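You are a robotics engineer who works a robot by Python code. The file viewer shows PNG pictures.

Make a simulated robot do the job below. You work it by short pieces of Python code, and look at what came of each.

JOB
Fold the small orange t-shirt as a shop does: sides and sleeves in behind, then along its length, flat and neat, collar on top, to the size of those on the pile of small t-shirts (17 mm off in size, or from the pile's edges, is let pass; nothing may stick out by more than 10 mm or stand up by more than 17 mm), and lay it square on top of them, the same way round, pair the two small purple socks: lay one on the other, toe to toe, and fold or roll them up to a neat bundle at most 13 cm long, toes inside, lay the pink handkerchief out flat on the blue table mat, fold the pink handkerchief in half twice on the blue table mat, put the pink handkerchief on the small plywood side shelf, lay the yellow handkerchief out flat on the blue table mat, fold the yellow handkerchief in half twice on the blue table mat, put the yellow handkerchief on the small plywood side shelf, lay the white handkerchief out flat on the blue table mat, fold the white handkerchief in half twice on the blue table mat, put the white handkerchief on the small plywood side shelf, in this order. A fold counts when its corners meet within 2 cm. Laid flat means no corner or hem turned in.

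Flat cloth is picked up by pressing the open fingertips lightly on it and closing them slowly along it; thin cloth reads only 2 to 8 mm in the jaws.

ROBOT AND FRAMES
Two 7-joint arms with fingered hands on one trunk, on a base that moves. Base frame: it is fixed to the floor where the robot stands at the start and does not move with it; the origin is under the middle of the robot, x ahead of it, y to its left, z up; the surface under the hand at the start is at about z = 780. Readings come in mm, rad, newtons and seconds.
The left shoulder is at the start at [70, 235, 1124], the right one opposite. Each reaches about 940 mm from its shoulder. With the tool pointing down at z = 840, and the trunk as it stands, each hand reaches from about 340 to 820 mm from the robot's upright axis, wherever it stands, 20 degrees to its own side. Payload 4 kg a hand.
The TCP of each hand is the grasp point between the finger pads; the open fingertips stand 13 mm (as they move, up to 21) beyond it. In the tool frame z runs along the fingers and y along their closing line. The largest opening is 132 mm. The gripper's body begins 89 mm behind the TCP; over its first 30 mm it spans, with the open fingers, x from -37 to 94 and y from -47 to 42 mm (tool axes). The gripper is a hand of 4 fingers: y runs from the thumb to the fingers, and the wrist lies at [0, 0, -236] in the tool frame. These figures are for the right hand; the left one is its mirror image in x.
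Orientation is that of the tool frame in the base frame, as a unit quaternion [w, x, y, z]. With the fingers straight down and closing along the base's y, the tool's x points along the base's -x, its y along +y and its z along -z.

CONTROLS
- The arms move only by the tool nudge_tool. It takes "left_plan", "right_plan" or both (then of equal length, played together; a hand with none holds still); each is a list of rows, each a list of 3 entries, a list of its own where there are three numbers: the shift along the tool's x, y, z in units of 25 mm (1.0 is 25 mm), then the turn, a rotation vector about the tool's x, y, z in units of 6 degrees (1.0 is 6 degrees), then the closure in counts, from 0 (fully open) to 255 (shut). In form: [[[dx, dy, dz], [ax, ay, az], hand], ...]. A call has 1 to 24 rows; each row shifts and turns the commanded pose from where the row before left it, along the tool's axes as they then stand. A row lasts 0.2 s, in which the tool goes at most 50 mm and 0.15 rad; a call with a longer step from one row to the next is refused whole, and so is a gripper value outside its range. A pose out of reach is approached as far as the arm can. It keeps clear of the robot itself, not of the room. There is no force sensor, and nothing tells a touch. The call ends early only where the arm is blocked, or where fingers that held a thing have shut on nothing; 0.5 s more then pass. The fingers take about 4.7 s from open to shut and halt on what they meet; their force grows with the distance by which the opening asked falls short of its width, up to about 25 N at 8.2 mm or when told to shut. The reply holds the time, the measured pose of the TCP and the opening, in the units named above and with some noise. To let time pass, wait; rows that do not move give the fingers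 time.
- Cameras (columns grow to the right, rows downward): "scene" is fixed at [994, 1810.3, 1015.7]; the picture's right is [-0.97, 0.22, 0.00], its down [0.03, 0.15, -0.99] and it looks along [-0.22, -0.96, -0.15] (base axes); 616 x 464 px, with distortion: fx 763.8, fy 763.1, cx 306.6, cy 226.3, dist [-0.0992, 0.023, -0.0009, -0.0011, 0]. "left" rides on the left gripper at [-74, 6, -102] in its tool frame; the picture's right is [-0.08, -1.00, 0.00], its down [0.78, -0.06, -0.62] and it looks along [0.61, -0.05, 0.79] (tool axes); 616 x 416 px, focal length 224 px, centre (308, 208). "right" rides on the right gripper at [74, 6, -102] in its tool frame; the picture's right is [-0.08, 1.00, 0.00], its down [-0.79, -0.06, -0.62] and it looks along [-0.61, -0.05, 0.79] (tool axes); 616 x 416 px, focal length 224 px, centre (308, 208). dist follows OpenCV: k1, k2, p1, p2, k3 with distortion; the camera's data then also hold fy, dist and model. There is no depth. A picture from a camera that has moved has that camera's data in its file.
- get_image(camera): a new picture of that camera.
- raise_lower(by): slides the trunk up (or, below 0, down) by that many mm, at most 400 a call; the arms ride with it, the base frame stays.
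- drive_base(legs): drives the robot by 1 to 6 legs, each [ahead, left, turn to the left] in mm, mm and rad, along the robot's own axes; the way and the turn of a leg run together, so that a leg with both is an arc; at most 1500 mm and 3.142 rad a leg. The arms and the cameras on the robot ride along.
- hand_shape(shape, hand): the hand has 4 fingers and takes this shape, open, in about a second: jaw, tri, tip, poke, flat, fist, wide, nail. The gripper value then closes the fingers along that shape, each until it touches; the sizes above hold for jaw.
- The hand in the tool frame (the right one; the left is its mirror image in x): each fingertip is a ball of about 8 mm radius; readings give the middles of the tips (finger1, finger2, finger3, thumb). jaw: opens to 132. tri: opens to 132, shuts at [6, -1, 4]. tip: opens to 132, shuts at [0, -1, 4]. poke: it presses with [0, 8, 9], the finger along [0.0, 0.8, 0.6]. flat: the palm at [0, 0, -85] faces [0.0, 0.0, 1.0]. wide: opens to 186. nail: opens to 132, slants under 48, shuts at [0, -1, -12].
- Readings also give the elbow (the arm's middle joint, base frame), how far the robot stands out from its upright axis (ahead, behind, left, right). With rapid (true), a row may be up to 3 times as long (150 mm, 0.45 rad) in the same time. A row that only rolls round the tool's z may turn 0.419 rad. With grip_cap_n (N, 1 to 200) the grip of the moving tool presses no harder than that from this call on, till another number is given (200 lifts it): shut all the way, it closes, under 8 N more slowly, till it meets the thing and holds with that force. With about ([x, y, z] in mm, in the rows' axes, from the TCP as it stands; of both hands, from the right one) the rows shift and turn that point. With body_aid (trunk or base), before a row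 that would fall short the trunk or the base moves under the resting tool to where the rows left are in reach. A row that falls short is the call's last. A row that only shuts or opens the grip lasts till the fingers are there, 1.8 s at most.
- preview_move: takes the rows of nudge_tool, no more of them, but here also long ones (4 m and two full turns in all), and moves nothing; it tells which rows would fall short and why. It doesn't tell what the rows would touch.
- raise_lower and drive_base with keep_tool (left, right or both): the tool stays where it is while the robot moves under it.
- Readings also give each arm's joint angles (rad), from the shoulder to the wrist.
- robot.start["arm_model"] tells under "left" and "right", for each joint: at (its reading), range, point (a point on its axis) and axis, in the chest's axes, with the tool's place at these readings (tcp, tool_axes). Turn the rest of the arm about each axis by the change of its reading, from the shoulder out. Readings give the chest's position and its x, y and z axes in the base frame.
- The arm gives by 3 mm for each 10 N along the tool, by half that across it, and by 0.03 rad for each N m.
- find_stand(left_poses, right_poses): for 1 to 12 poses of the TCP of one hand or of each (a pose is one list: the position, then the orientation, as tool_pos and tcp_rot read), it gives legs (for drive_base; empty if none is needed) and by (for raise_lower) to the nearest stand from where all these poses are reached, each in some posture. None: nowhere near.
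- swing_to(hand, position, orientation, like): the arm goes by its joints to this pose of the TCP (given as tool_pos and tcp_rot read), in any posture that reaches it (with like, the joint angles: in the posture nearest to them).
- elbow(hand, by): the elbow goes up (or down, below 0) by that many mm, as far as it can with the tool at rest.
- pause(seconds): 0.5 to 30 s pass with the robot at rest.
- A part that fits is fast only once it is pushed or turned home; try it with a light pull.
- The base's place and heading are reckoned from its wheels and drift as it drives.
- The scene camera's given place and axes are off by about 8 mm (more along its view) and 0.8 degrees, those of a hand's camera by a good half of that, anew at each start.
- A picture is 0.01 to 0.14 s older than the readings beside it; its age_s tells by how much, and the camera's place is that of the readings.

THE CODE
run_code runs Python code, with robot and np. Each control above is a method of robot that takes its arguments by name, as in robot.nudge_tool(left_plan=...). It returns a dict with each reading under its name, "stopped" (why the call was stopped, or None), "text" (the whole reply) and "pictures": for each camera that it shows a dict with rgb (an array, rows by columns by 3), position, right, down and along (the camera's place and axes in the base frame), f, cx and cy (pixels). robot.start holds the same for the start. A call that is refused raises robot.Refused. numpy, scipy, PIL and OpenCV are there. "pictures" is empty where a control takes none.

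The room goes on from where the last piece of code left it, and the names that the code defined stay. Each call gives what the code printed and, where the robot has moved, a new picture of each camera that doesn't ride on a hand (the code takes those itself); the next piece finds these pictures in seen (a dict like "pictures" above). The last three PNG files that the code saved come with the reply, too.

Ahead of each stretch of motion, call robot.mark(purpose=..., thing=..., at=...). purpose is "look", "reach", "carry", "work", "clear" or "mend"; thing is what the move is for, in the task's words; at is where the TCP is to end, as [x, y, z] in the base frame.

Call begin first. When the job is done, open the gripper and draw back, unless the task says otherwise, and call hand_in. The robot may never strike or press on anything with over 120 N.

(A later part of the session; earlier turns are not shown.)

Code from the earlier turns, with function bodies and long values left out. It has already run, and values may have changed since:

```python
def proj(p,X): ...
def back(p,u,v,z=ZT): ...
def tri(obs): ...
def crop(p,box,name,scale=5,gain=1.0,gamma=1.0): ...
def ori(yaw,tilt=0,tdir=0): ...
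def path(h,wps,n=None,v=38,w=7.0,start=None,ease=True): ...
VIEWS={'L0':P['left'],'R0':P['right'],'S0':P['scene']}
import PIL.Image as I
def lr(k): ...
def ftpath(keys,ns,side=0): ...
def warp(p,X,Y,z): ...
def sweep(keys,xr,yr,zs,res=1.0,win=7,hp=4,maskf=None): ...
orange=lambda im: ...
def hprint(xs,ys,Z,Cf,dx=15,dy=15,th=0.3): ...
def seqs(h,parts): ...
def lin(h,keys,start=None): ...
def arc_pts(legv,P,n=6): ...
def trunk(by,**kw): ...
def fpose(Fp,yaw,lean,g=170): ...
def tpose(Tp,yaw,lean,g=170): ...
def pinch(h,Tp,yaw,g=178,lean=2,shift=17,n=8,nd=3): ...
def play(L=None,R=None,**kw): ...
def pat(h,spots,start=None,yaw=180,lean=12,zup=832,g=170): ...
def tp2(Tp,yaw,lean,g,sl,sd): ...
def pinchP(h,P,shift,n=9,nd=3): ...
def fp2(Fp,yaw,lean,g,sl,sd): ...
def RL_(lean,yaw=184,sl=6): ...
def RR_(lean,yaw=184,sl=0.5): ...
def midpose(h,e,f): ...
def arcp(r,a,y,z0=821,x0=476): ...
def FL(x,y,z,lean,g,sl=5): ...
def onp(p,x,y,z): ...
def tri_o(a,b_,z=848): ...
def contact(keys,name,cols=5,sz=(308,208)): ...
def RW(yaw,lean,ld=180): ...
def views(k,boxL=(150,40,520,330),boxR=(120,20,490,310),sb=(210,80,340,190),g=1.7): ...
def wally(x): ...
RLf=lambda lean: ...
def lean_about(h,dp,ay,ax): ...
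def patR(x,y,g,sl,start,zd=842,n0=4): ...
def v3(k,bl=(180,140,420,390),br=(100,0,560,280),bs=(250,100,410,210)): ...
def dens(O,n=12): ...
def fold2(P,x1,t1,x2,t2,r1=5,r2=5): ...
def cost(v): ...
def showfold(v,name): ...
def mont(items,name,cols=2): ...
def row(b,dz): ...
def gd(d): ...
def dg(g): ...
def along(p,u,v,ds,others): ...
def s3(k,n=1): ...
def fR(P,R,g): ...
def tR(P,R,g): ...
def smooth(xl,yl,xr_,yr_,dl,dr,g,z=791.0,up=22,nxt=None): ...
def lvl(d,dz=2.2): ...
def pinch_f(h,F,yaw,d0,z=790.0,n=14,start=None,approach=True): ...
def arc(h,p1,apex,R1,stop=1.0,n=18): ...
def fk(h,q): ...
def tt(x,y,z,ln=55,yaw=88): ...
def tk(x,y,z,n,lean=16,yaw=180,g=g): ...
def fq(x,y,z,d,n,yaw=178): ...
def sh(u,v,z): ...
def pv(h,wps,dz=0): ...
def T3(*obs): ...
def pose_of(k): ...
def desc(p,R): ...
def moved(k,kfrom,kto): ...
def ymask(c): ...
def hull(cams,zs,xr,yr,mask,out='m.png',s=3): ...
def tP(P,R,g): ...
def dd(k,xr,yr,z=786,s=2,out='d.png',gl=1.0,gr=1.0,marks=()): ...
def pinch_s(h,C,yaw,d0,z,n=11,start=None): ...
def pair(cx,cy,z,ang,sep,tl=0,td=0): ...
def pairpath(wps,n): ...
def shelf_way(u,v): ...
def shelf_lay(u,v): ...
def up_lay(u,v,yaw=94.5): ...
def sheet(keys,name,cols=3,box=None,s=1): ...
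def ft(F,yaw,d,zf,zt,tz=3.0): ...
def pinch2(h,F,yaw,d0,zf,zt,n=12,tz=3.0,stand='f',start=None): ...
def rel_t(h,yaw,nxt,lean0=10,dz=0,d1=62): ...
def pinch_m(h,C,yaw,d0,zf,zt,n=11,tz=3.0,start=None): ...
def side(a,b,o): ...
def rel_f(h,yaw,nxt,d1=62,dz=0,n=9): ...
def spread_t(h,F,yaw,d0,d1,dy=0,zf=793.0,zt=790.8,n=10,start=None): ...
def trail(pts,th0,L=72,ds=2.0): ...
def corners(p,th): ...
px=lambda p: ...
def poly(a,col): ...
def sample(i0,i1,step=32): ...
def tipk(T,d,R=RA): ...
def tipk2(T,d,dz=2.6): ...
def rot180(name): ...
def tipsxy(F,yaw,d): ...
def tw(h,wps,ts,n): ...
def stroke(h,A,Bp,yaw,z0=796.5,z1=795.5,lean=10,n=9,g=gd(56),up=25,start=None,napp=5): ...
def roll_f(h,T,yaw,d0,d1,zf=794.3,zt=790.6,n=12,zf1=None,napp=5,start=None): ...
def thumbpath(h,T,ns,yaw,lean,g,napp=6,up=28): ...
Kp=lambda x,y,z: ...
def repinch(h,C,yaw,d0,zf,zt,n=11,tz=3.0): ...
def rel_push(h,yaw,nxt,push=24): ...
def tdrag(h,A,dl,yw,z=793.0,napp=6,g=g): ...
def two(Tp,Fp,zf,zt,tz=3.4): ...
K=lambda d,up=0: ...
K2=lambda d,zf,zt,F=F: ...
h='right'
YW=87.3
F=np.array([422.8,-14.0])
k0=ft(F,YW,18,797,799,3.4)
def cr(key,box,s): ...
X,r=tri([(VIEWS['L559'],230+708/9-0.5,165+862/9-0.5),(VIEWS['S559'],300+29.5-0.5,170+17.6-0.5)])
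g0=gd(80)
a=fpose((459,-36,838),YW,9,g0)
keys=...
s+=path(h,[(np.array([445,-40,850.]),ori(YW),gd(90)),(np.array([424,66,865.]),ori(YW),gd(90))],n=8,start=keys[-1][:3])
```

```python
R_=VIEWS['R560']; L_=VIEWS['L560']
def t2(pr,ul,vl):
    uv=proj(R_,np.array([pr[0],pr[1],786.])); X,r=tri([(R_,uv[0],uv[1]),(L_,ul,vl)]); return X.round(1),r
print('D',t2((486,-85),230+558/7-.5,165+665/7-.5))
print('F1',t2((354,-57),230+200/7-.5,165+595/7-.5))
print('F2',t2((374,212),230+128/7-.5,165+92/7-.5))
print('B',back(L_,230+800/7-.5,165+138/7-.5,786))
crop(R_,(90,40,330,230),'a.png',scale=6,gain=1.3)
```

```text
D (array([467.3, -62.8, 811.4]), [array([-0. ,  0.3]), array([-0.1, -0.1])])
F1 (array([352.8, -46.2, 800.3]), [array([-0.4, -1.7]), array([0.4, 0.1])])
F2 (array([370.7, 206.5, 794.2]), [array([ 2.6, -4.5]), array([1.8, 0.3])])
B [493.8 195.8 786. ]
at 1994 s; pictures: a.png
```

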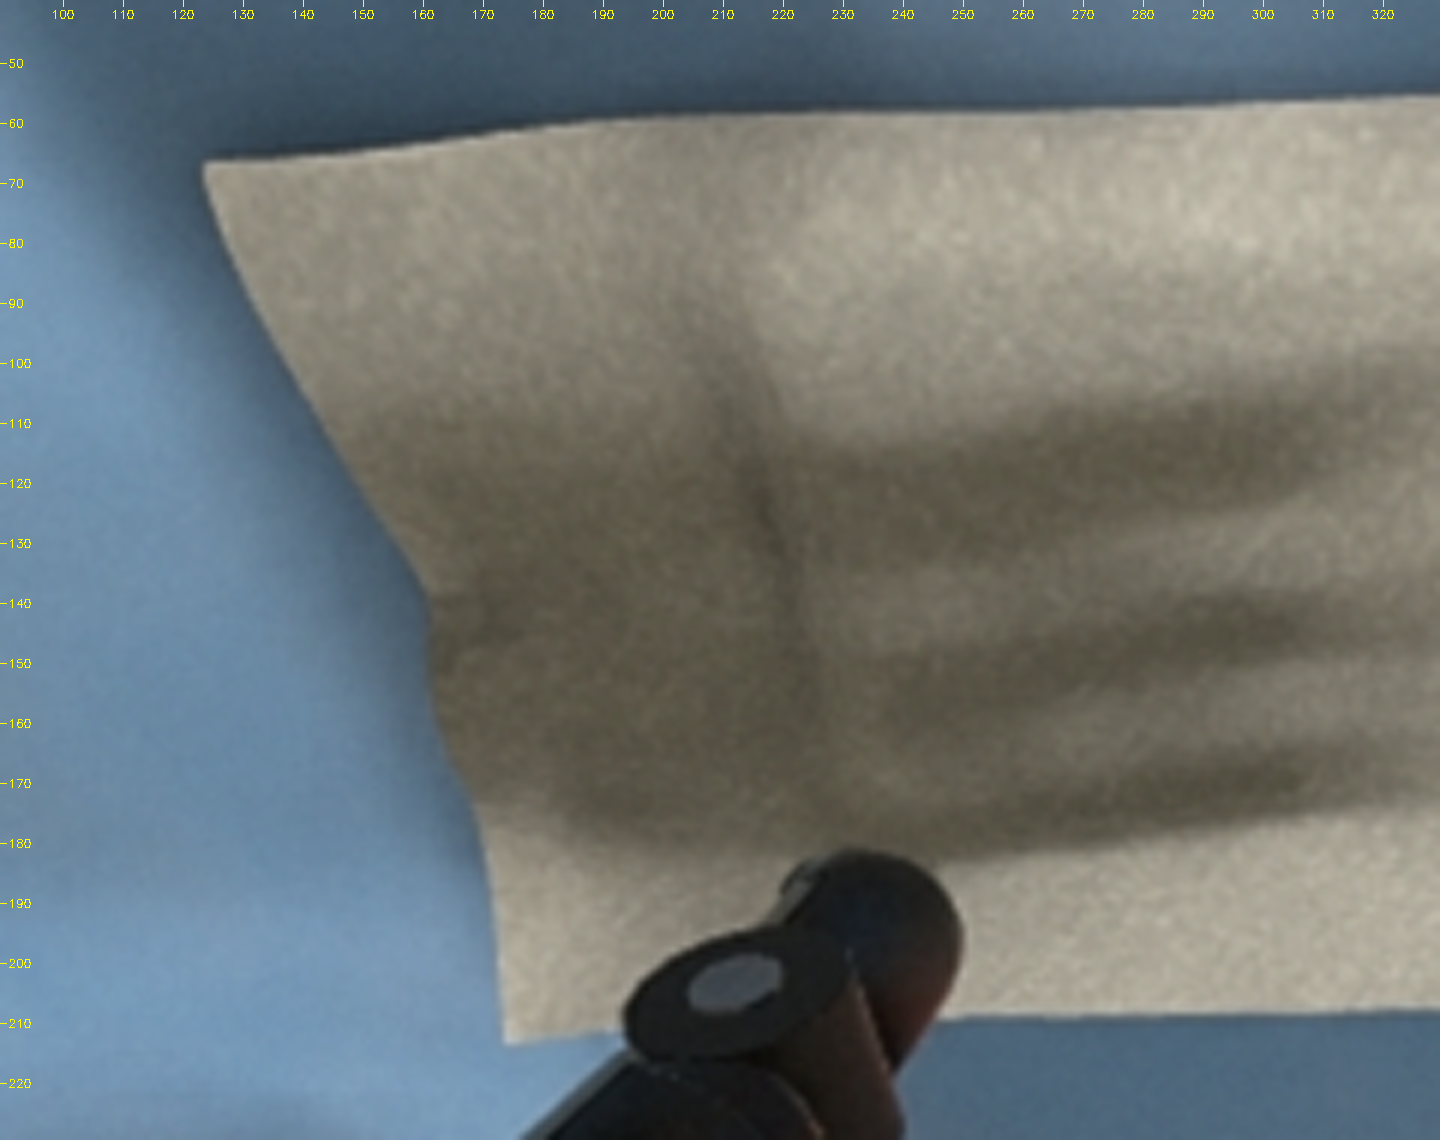

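```python
YW=87.0
robot.mark(purpose='reach',thing='white handkerchief',at=[424,72,794])
s=pinch_m(h,(423.5,72.0),YW,88,789.4,789.8,n=15,tz=3.4)
play(R=s[:-12])
s3('561a'); 
play(R=s[-12:],grip_cap_n=12)
s3('561',2); lr('561')
cr('S561',(300,150,420,230),8).save('a.png')
cr('R561a',(0,0,616,416),2).save('b.png')
```

```text
right pos [424.9  74.3 797. ] err [1.4 1.7 3.2] rot err deg [-0.  -0.3 -0.1] w 38.8 g 173.86363636363637 
   q [1.677, 0.072, -2.004, 1.794, -1.114, -0.01, 1.791] elbow [418.9, -189.9, 1234.1] 
   tips [[22.2, 29.1, 4.8], [-0.3, 28.0, 5.6], [-23.2, 28.2, 3.9], [0.1, -23.1, 1.6]]
t 1997.7 base [-7.8, 25.6, 0.033] chest [9.2, 29.5, 1211.1] stopped None
right pos [425.1  73.8 796.3] err [1.6 1.3 2.3] rot err deg [ 0.2 -0.2  0.1] w 7.0 g 255.0 
   q [1.672, 0.098, -2.002, 1.813, -1.091, -0.028, 1.778] elbow [419.1, -200.0, 1232.0] 
   tips [[23.5, 9.2, 3.0], [0.5, 13.7, 3.5], [-22.5, 7.9, 3.8], [0.9, -4.1, -0.1]]
t 2000.8 base [-7.8, 25.6, 0.033] chest [9.1, 29.5, 1211.2] stopped None
at 2001 s; pictures: scene, lr.png, a.png, b.png
```

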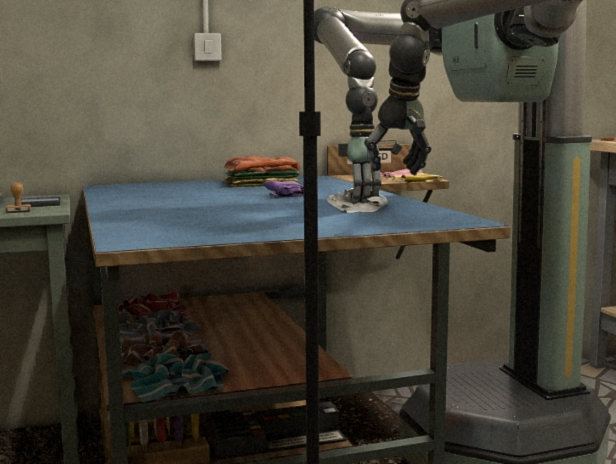

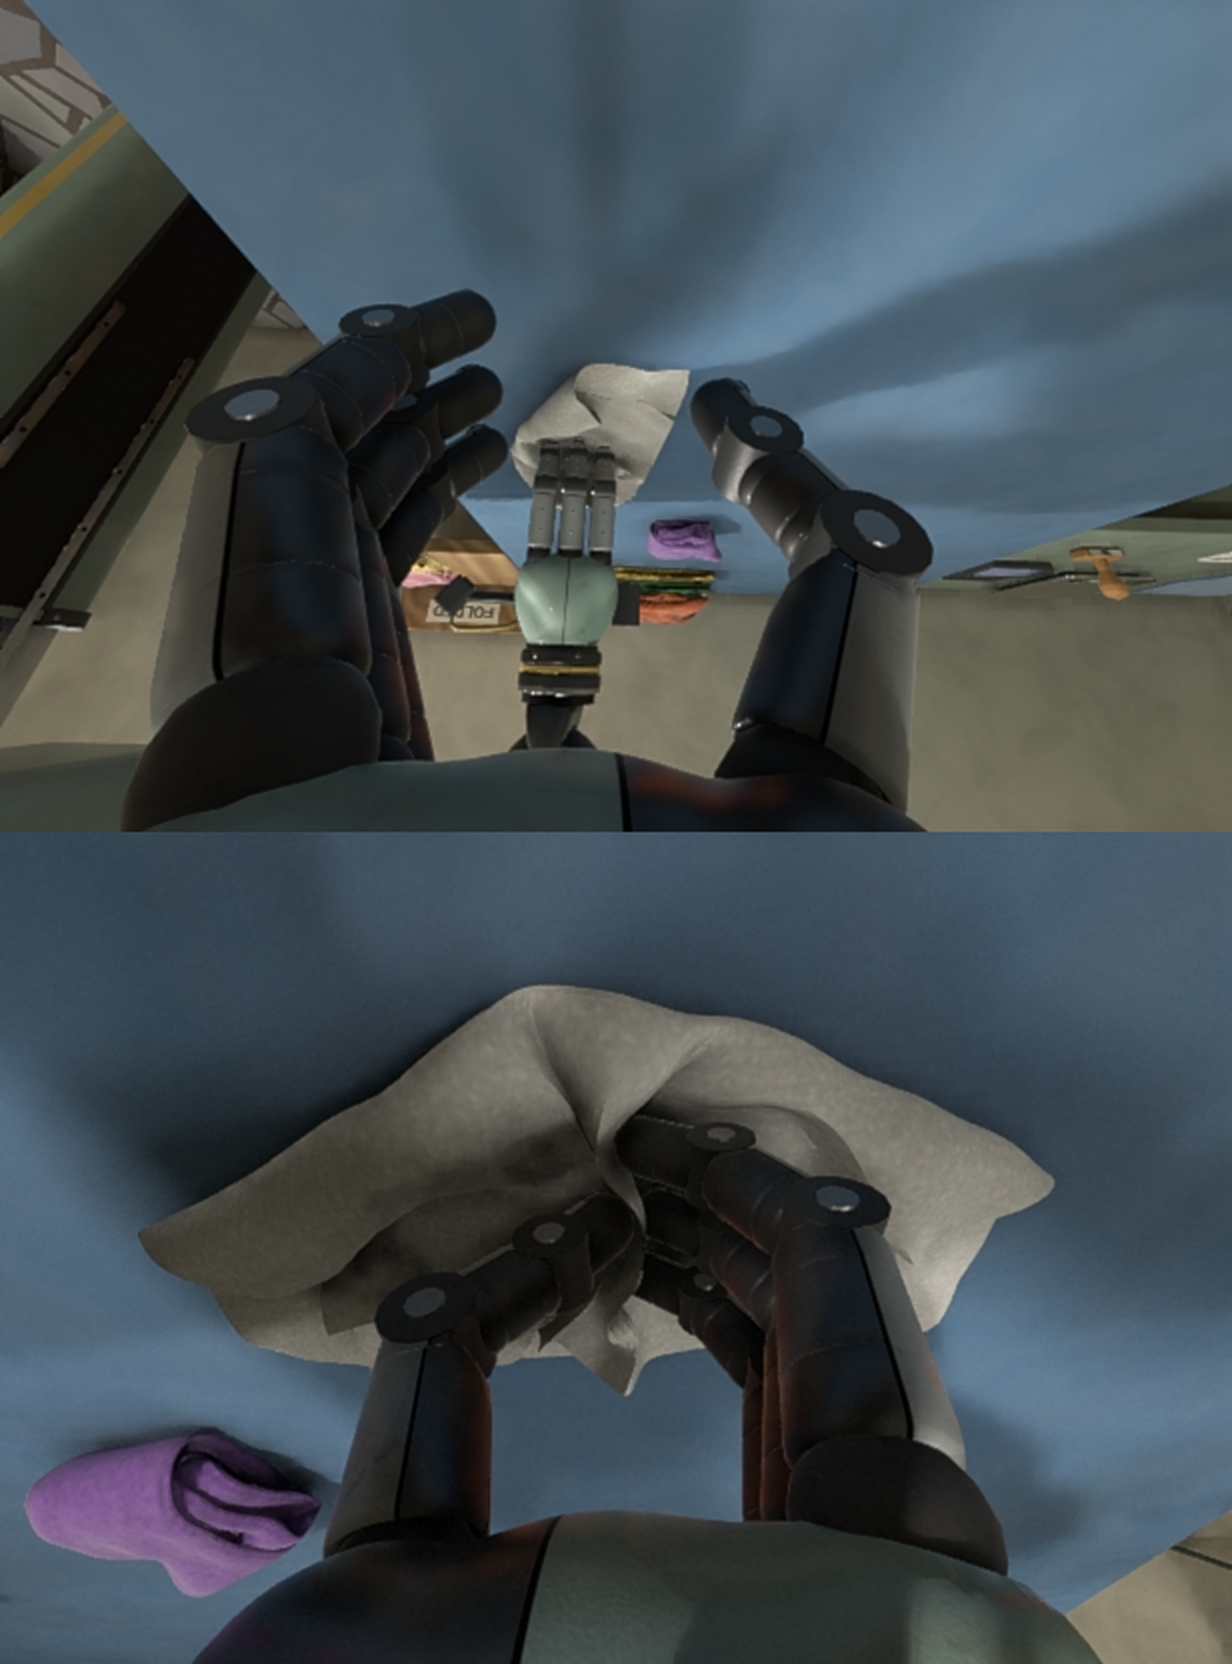

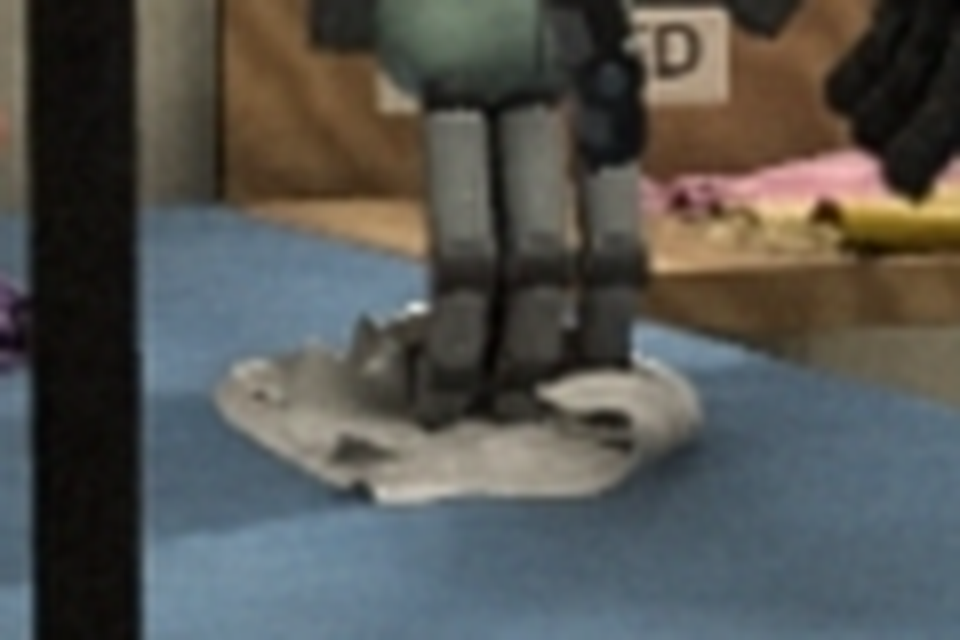

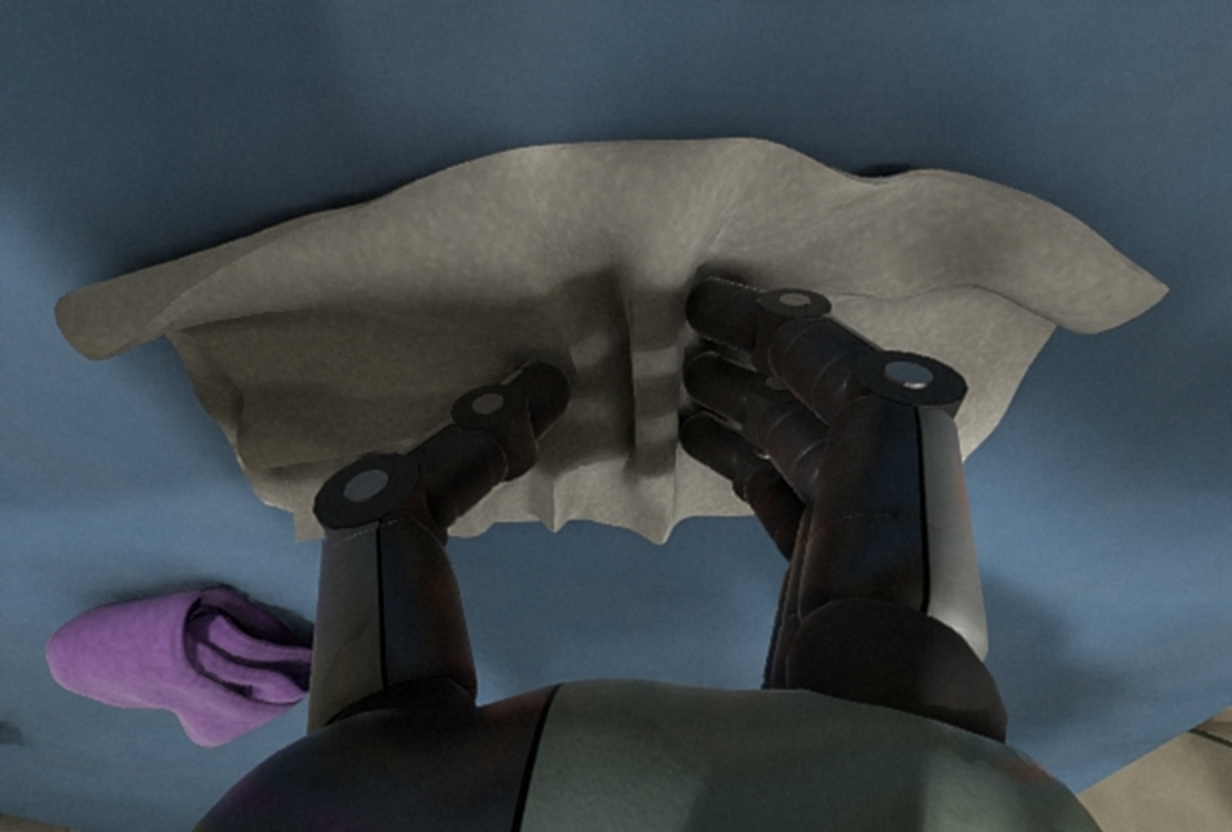

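```python
robot.mark(purpose='mend',thing='white handkerchief',at=[424,72,794])
C=np.array([423.5,72.0]); e=np.array([np.cos(np.radians(YW)),np.sin(np.radians(YW))])
K=lambda d,up=0: ft(C+e*d/2,YW,d,789.4+up,789.8+up,3.4)
keys=[K(18+(92-18)*i/15)+(1,) for i in range(1,16)]+[K(92)+(2,)]
play(R=lin(h,keys))
s3('562',2); lr('562')
cr('S562',(300,150,420,230),8).save('a.png')
```

```text
right pos [424.9  74.1 797. ] err [1.4 1.5 3.2] rot err deg [ 0.4 -0.2  0.2] w 64.0 g 112.04545454545456 
   q [1.676, 0.072, -2.002, 1.792, -1.115, -0.009, 1.784] elbow [419.0, -190.9, 1234.0] 
   tips [[22.5, 43.3, 5.6], [0.1, 43.0, 4.8], [-22.7, 42.7, 4.8], [0.0, -38.0, 2.6]]
t 2005.8 base [-7.8, 25.6, 0.033] chest [8.9, 29.4, 1211.2] stopped None
at 2006 s; pictures: scene, lr.png, a.png
```

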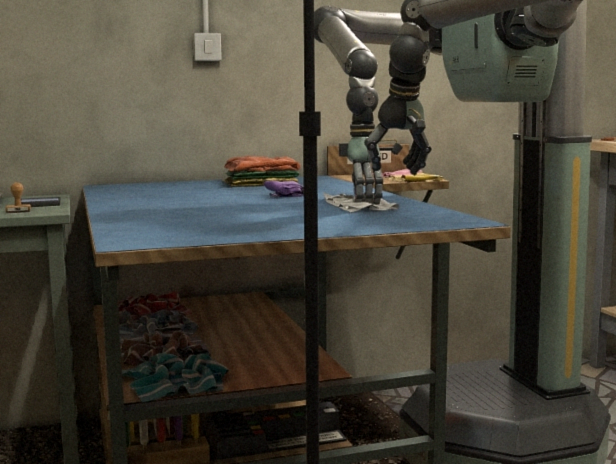

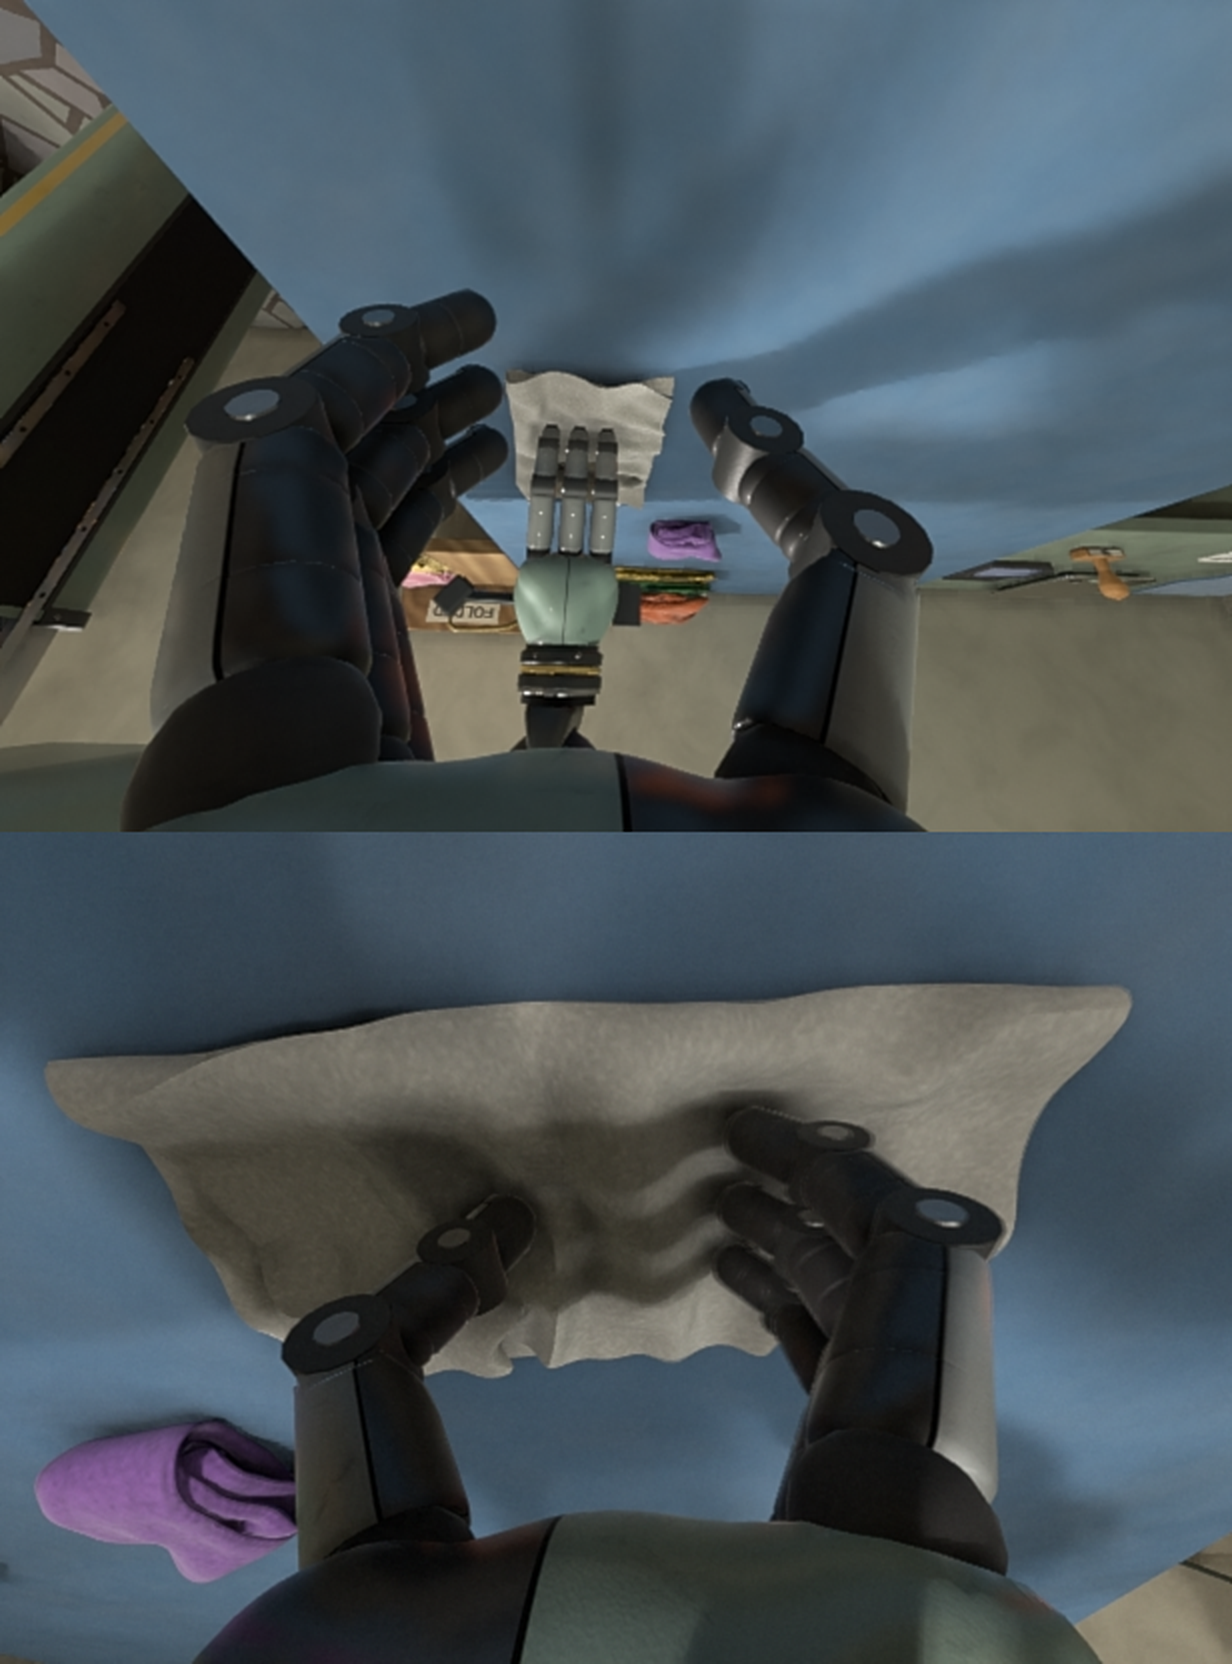

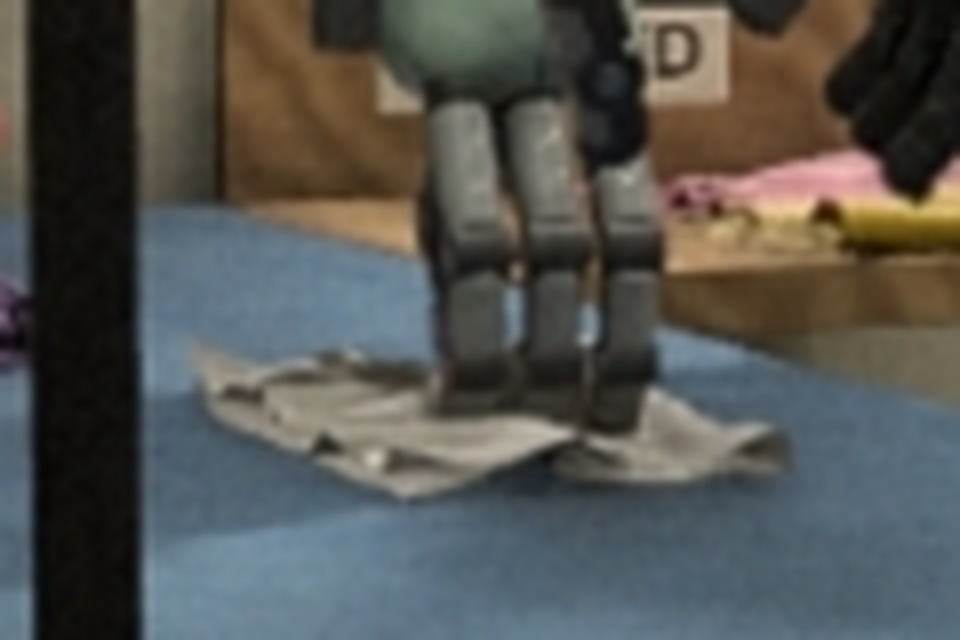

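```python
keys=[K(92+(108-92)*i/5)+(1,) for i in range(1,6)]+[K(108)+(2,)]
play(R=lin(h,keys))
s3('563',2)
cr('R563',(0,40,616,320),3).save('a.png')
dd('563',(320,560),(-120,260),z=786,s=2.5)
```

```text
right pos [425.   73.8 796.6] err [1.5 1.2 2.8] rot err deg [ 0.4 -0.1  0.2] w 88.5 g 81.13636363636365 
   q [1.676, 0.07, -2.002, 1.791, -1.119, -0.005, 1.784] elbow [418.9, -189.8, 1233.8] 
   tips [[22.9, 52.0, 5.7], [-0.3, 52.0, 4.9], [-22.6, 51.6, 4.8], [0.4, -55.1, 3.0]]
t 2009.0 base [-7.8, 25.6, 0.031] chest [9.0, 29.5, 1211.2] stopped None
at 2009 s; pictures: scene, a.png, d.png
```

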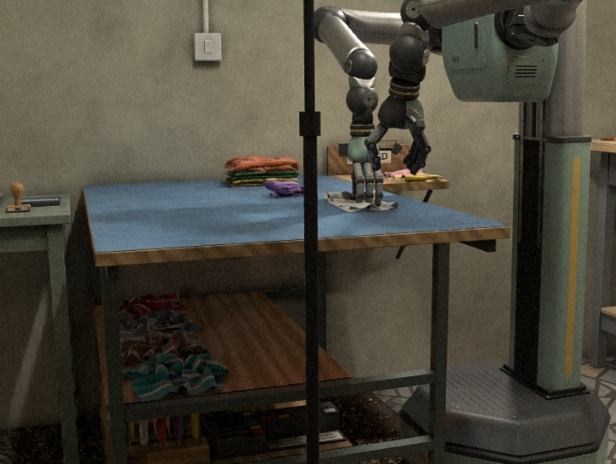

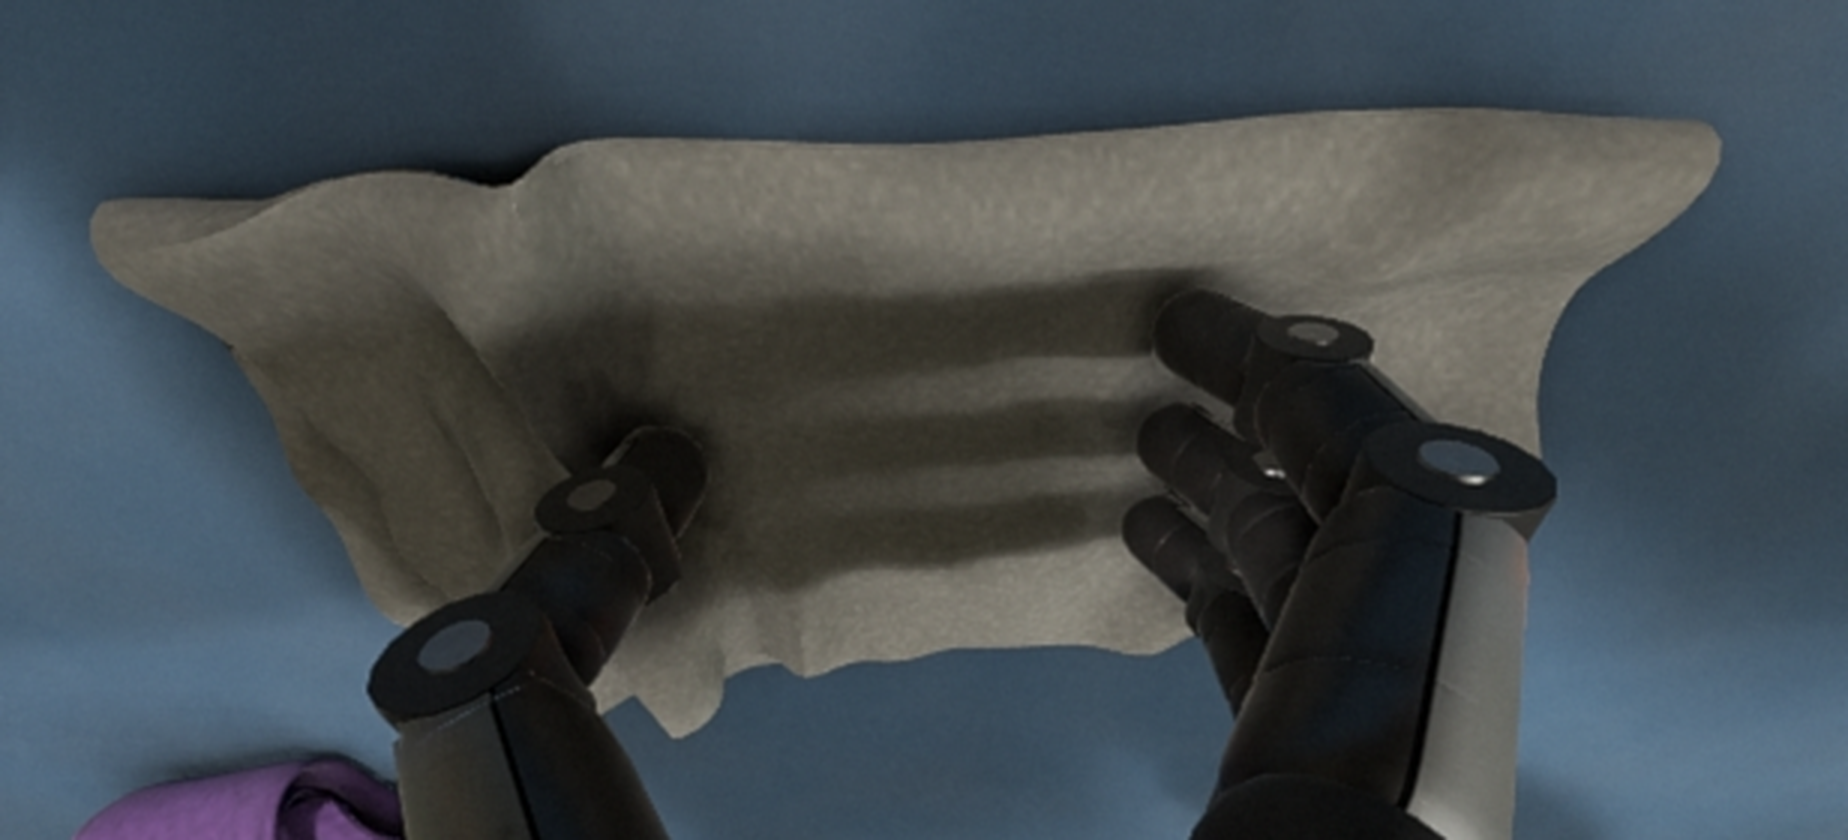

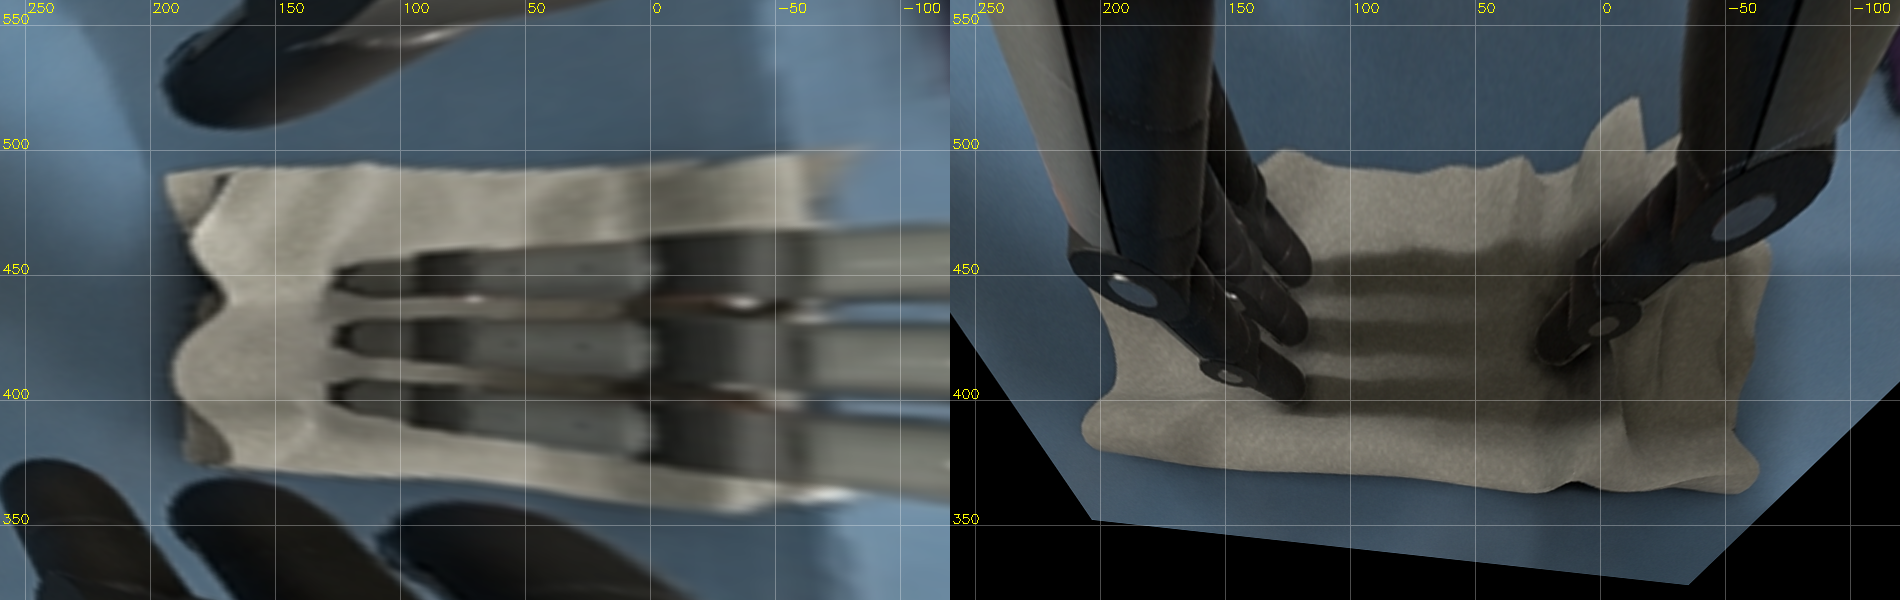

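```python
robot.mark(purpose='mend',thing='white handkerchief',at=[424,10,880])
s=lin(h,[K(107,10)+(2,)]); s+=path(h,[(np.array([424,60,840.]),ori(YW),gd(112)),(np.array([424,20,885.]),ori(YW),gd(120))],n=6,start=s[-1])
play(R=s)
s3('564',3)
cr('R564',(110,20,550,270),4).save('a.png')
dd('564',(320,560),(-120,260),z=786,s=2.5)
cr('L564',(230,165,360,275),7).save('_1.png'); cr('S564',(300,170,420,230),8).save('_2.png'); side('_1.png','_2.png','b.png')
```

```text
right pos [425.4  21.3 886.1] err [1.4 1.3 1.1] rot err deg [ 0.4 -0.5  0.3] w 99.8 g 57.95454545454546 
   q [1.848, 0.251, -1.906, 2.005, -1.213, 0.113, 1.817] elbow [407.0, -252.1, 1295.9] 
   tips [[23.7, 58.2, 5.6], [0.3, 59.4, 4.5], [-23.2, 58.1, 5.1], [0.1, -61.6, 4.0]]
t 2011.3 base [-7.8, 25.6, 0.033] chest [9.7, 29.4, 1212.4] stopped None
at 2011 s; pictures: scene, a.png, d.png, b.png
```

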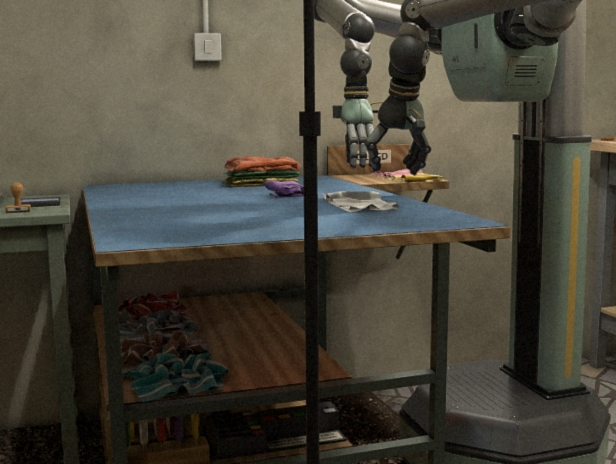

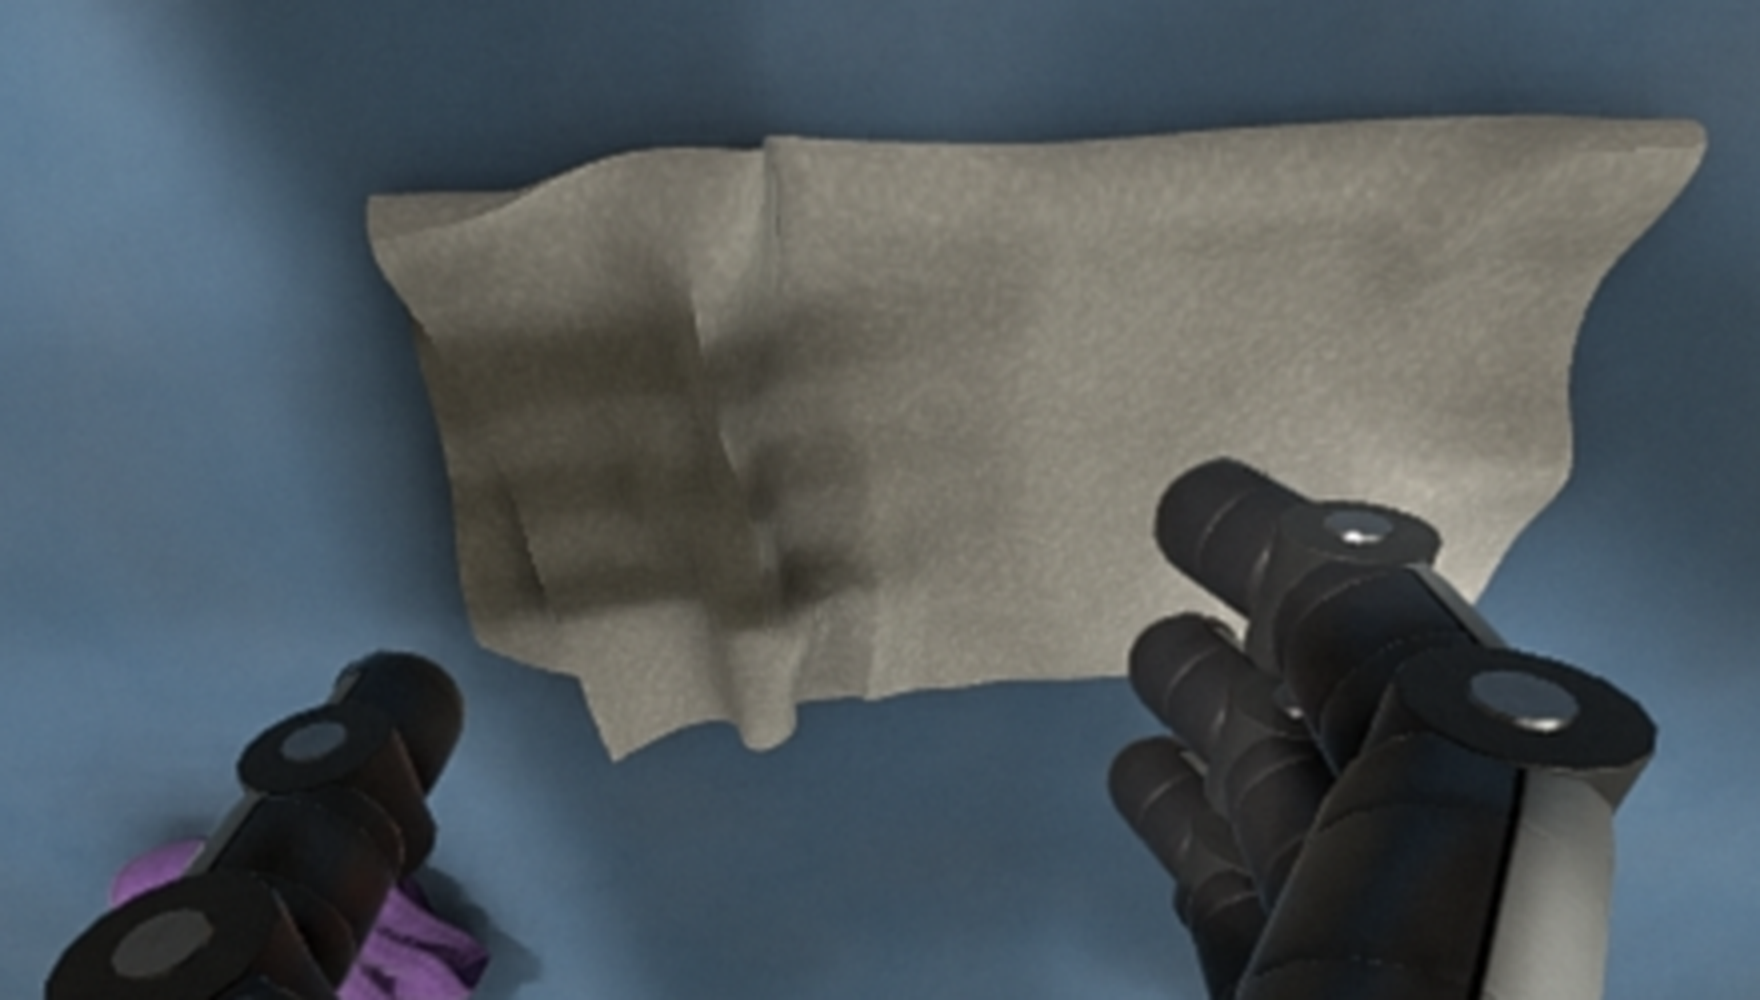

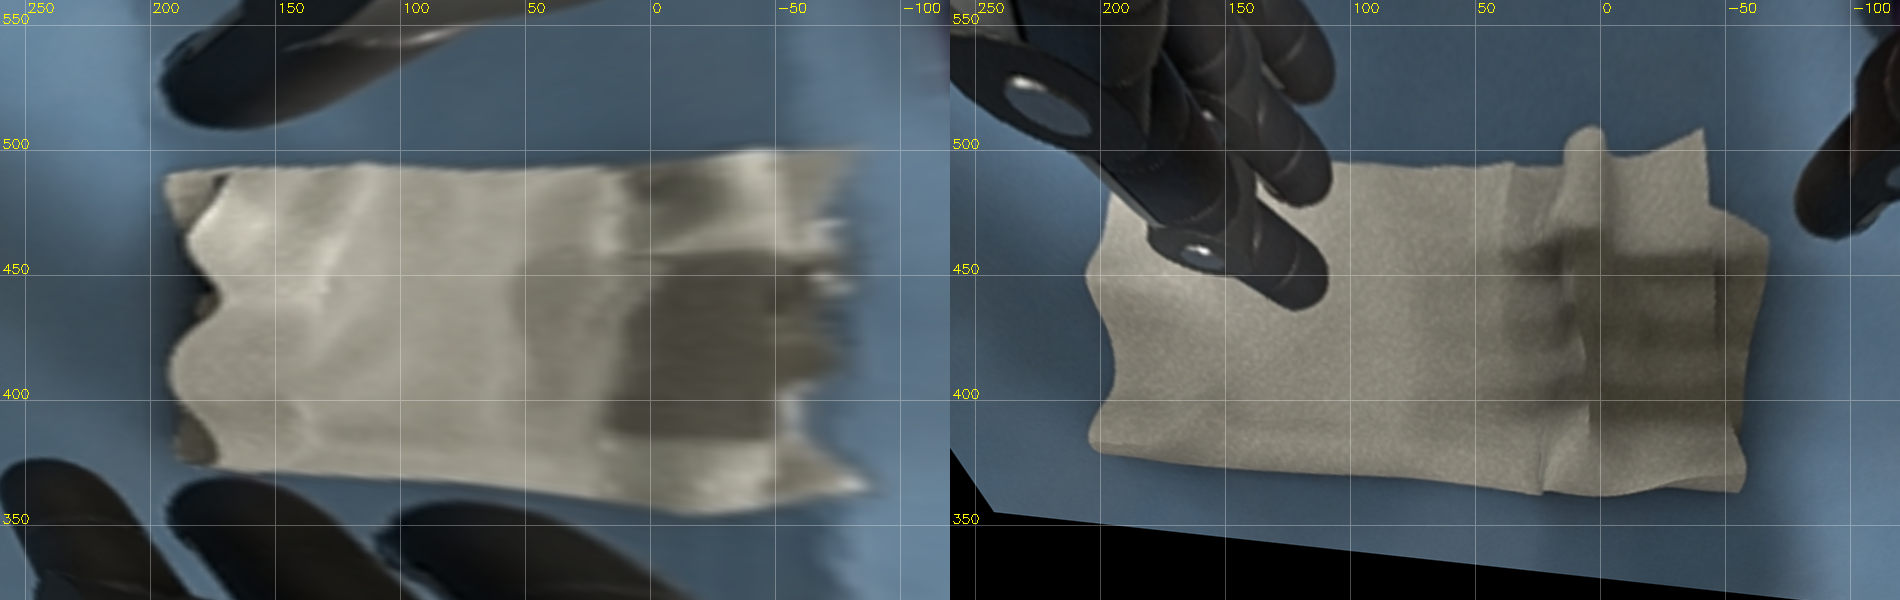

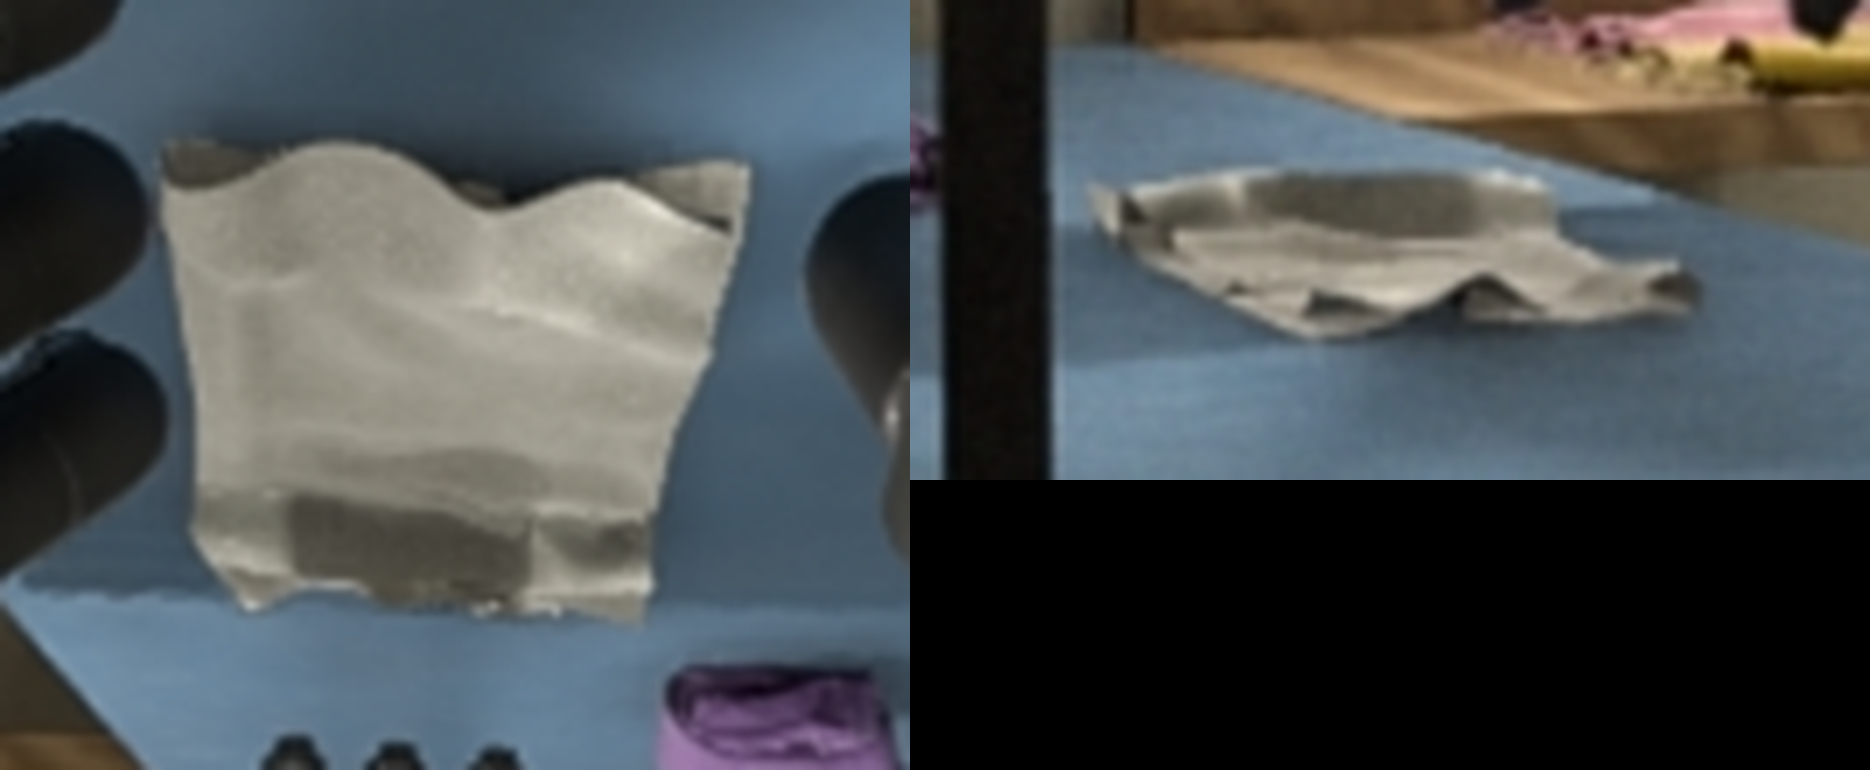

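```python
R3=VIEWS['R563'];R4=VIEWS['R564'];L4=VIEWS['L564']
f3=lambda u,v:(R3,u/3-.5,40+v/3-.5); f4=lambda u,v:(R4,110+u/4-.5,20+v/4-.5); fl=lambda u,v:(L4,230+u/7-.5,165+v/7-.5)
for nm,o in dict(A=[f3(385,610),f4(482,642)],j=[f3(232,348),f4(425,330)],F1=[f3(95,205),f4(368,197)],F1top=[f3(130,258),f4(385,238)],F1topL=[f4(385,238),fl(252,608)],D=[f4(615,760),fl(642,622)],ridge=[f4(765,748),fl(652,582)],apex=[f4(1568,472),fl(497,210)],F2=[f4(1703,140),fl(185,188)]).items():
    X,r=tri(o); print(nm,X.round(1),r)
print(L4['position'],R4['position'])
s3('564',8)
crop(VIEWS['L564'],(245,175,350,215),'a.png',scale=16,gain=1.0,gamma=0.6)
crop(VIEWS['S564'],(335,195,405,218),'b.png',scale=24,gain=1.0,gamma=0.7)
crop(VIEWS['R564'],(190,55,340,220),'c.png',scale=8,gain=1.3,gamma=0.8)
```

```text
A [460.8 -68.  779.6] [array([3.2, 3.5]), array([-1.9, -2.8])]
j [387.9 -53.1 779.4] [array([0.2, 0.2]), array([-0.1, -0.2])]
F1 [362.5 -54.4 781. ] [array([1.1, 1.3]), array([-0.4, -0.9])]
F1top [369.9 -52.8 783.7] [array([0.3, 0.3]), array([-0.1, -0.2])]
F1topL [368.4 -44.8 803.8] [array([0.1, 0.7]), array([-0.2, -0.1])]
D [490.6 -33.5 804.9] [array([-0.,  1.]), array([-0.3, -0.3])]
ridge [489.2   6.3 806.9] [array([0. , 0.2]), array([-0.1, -0.1])]
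apex [438.8 185.8 801.6] [array([ 1.1, -3.2]), array([1.8, 0.8])]
F2 [379.9 186.5 800.9] [array([ 3., -5.]), array([2.2, 0.4])]
[433.5 437.5 967.3] [350.1  29.7 987.2]
at 2011 s; pictures: a.png, b.png, c.png
```

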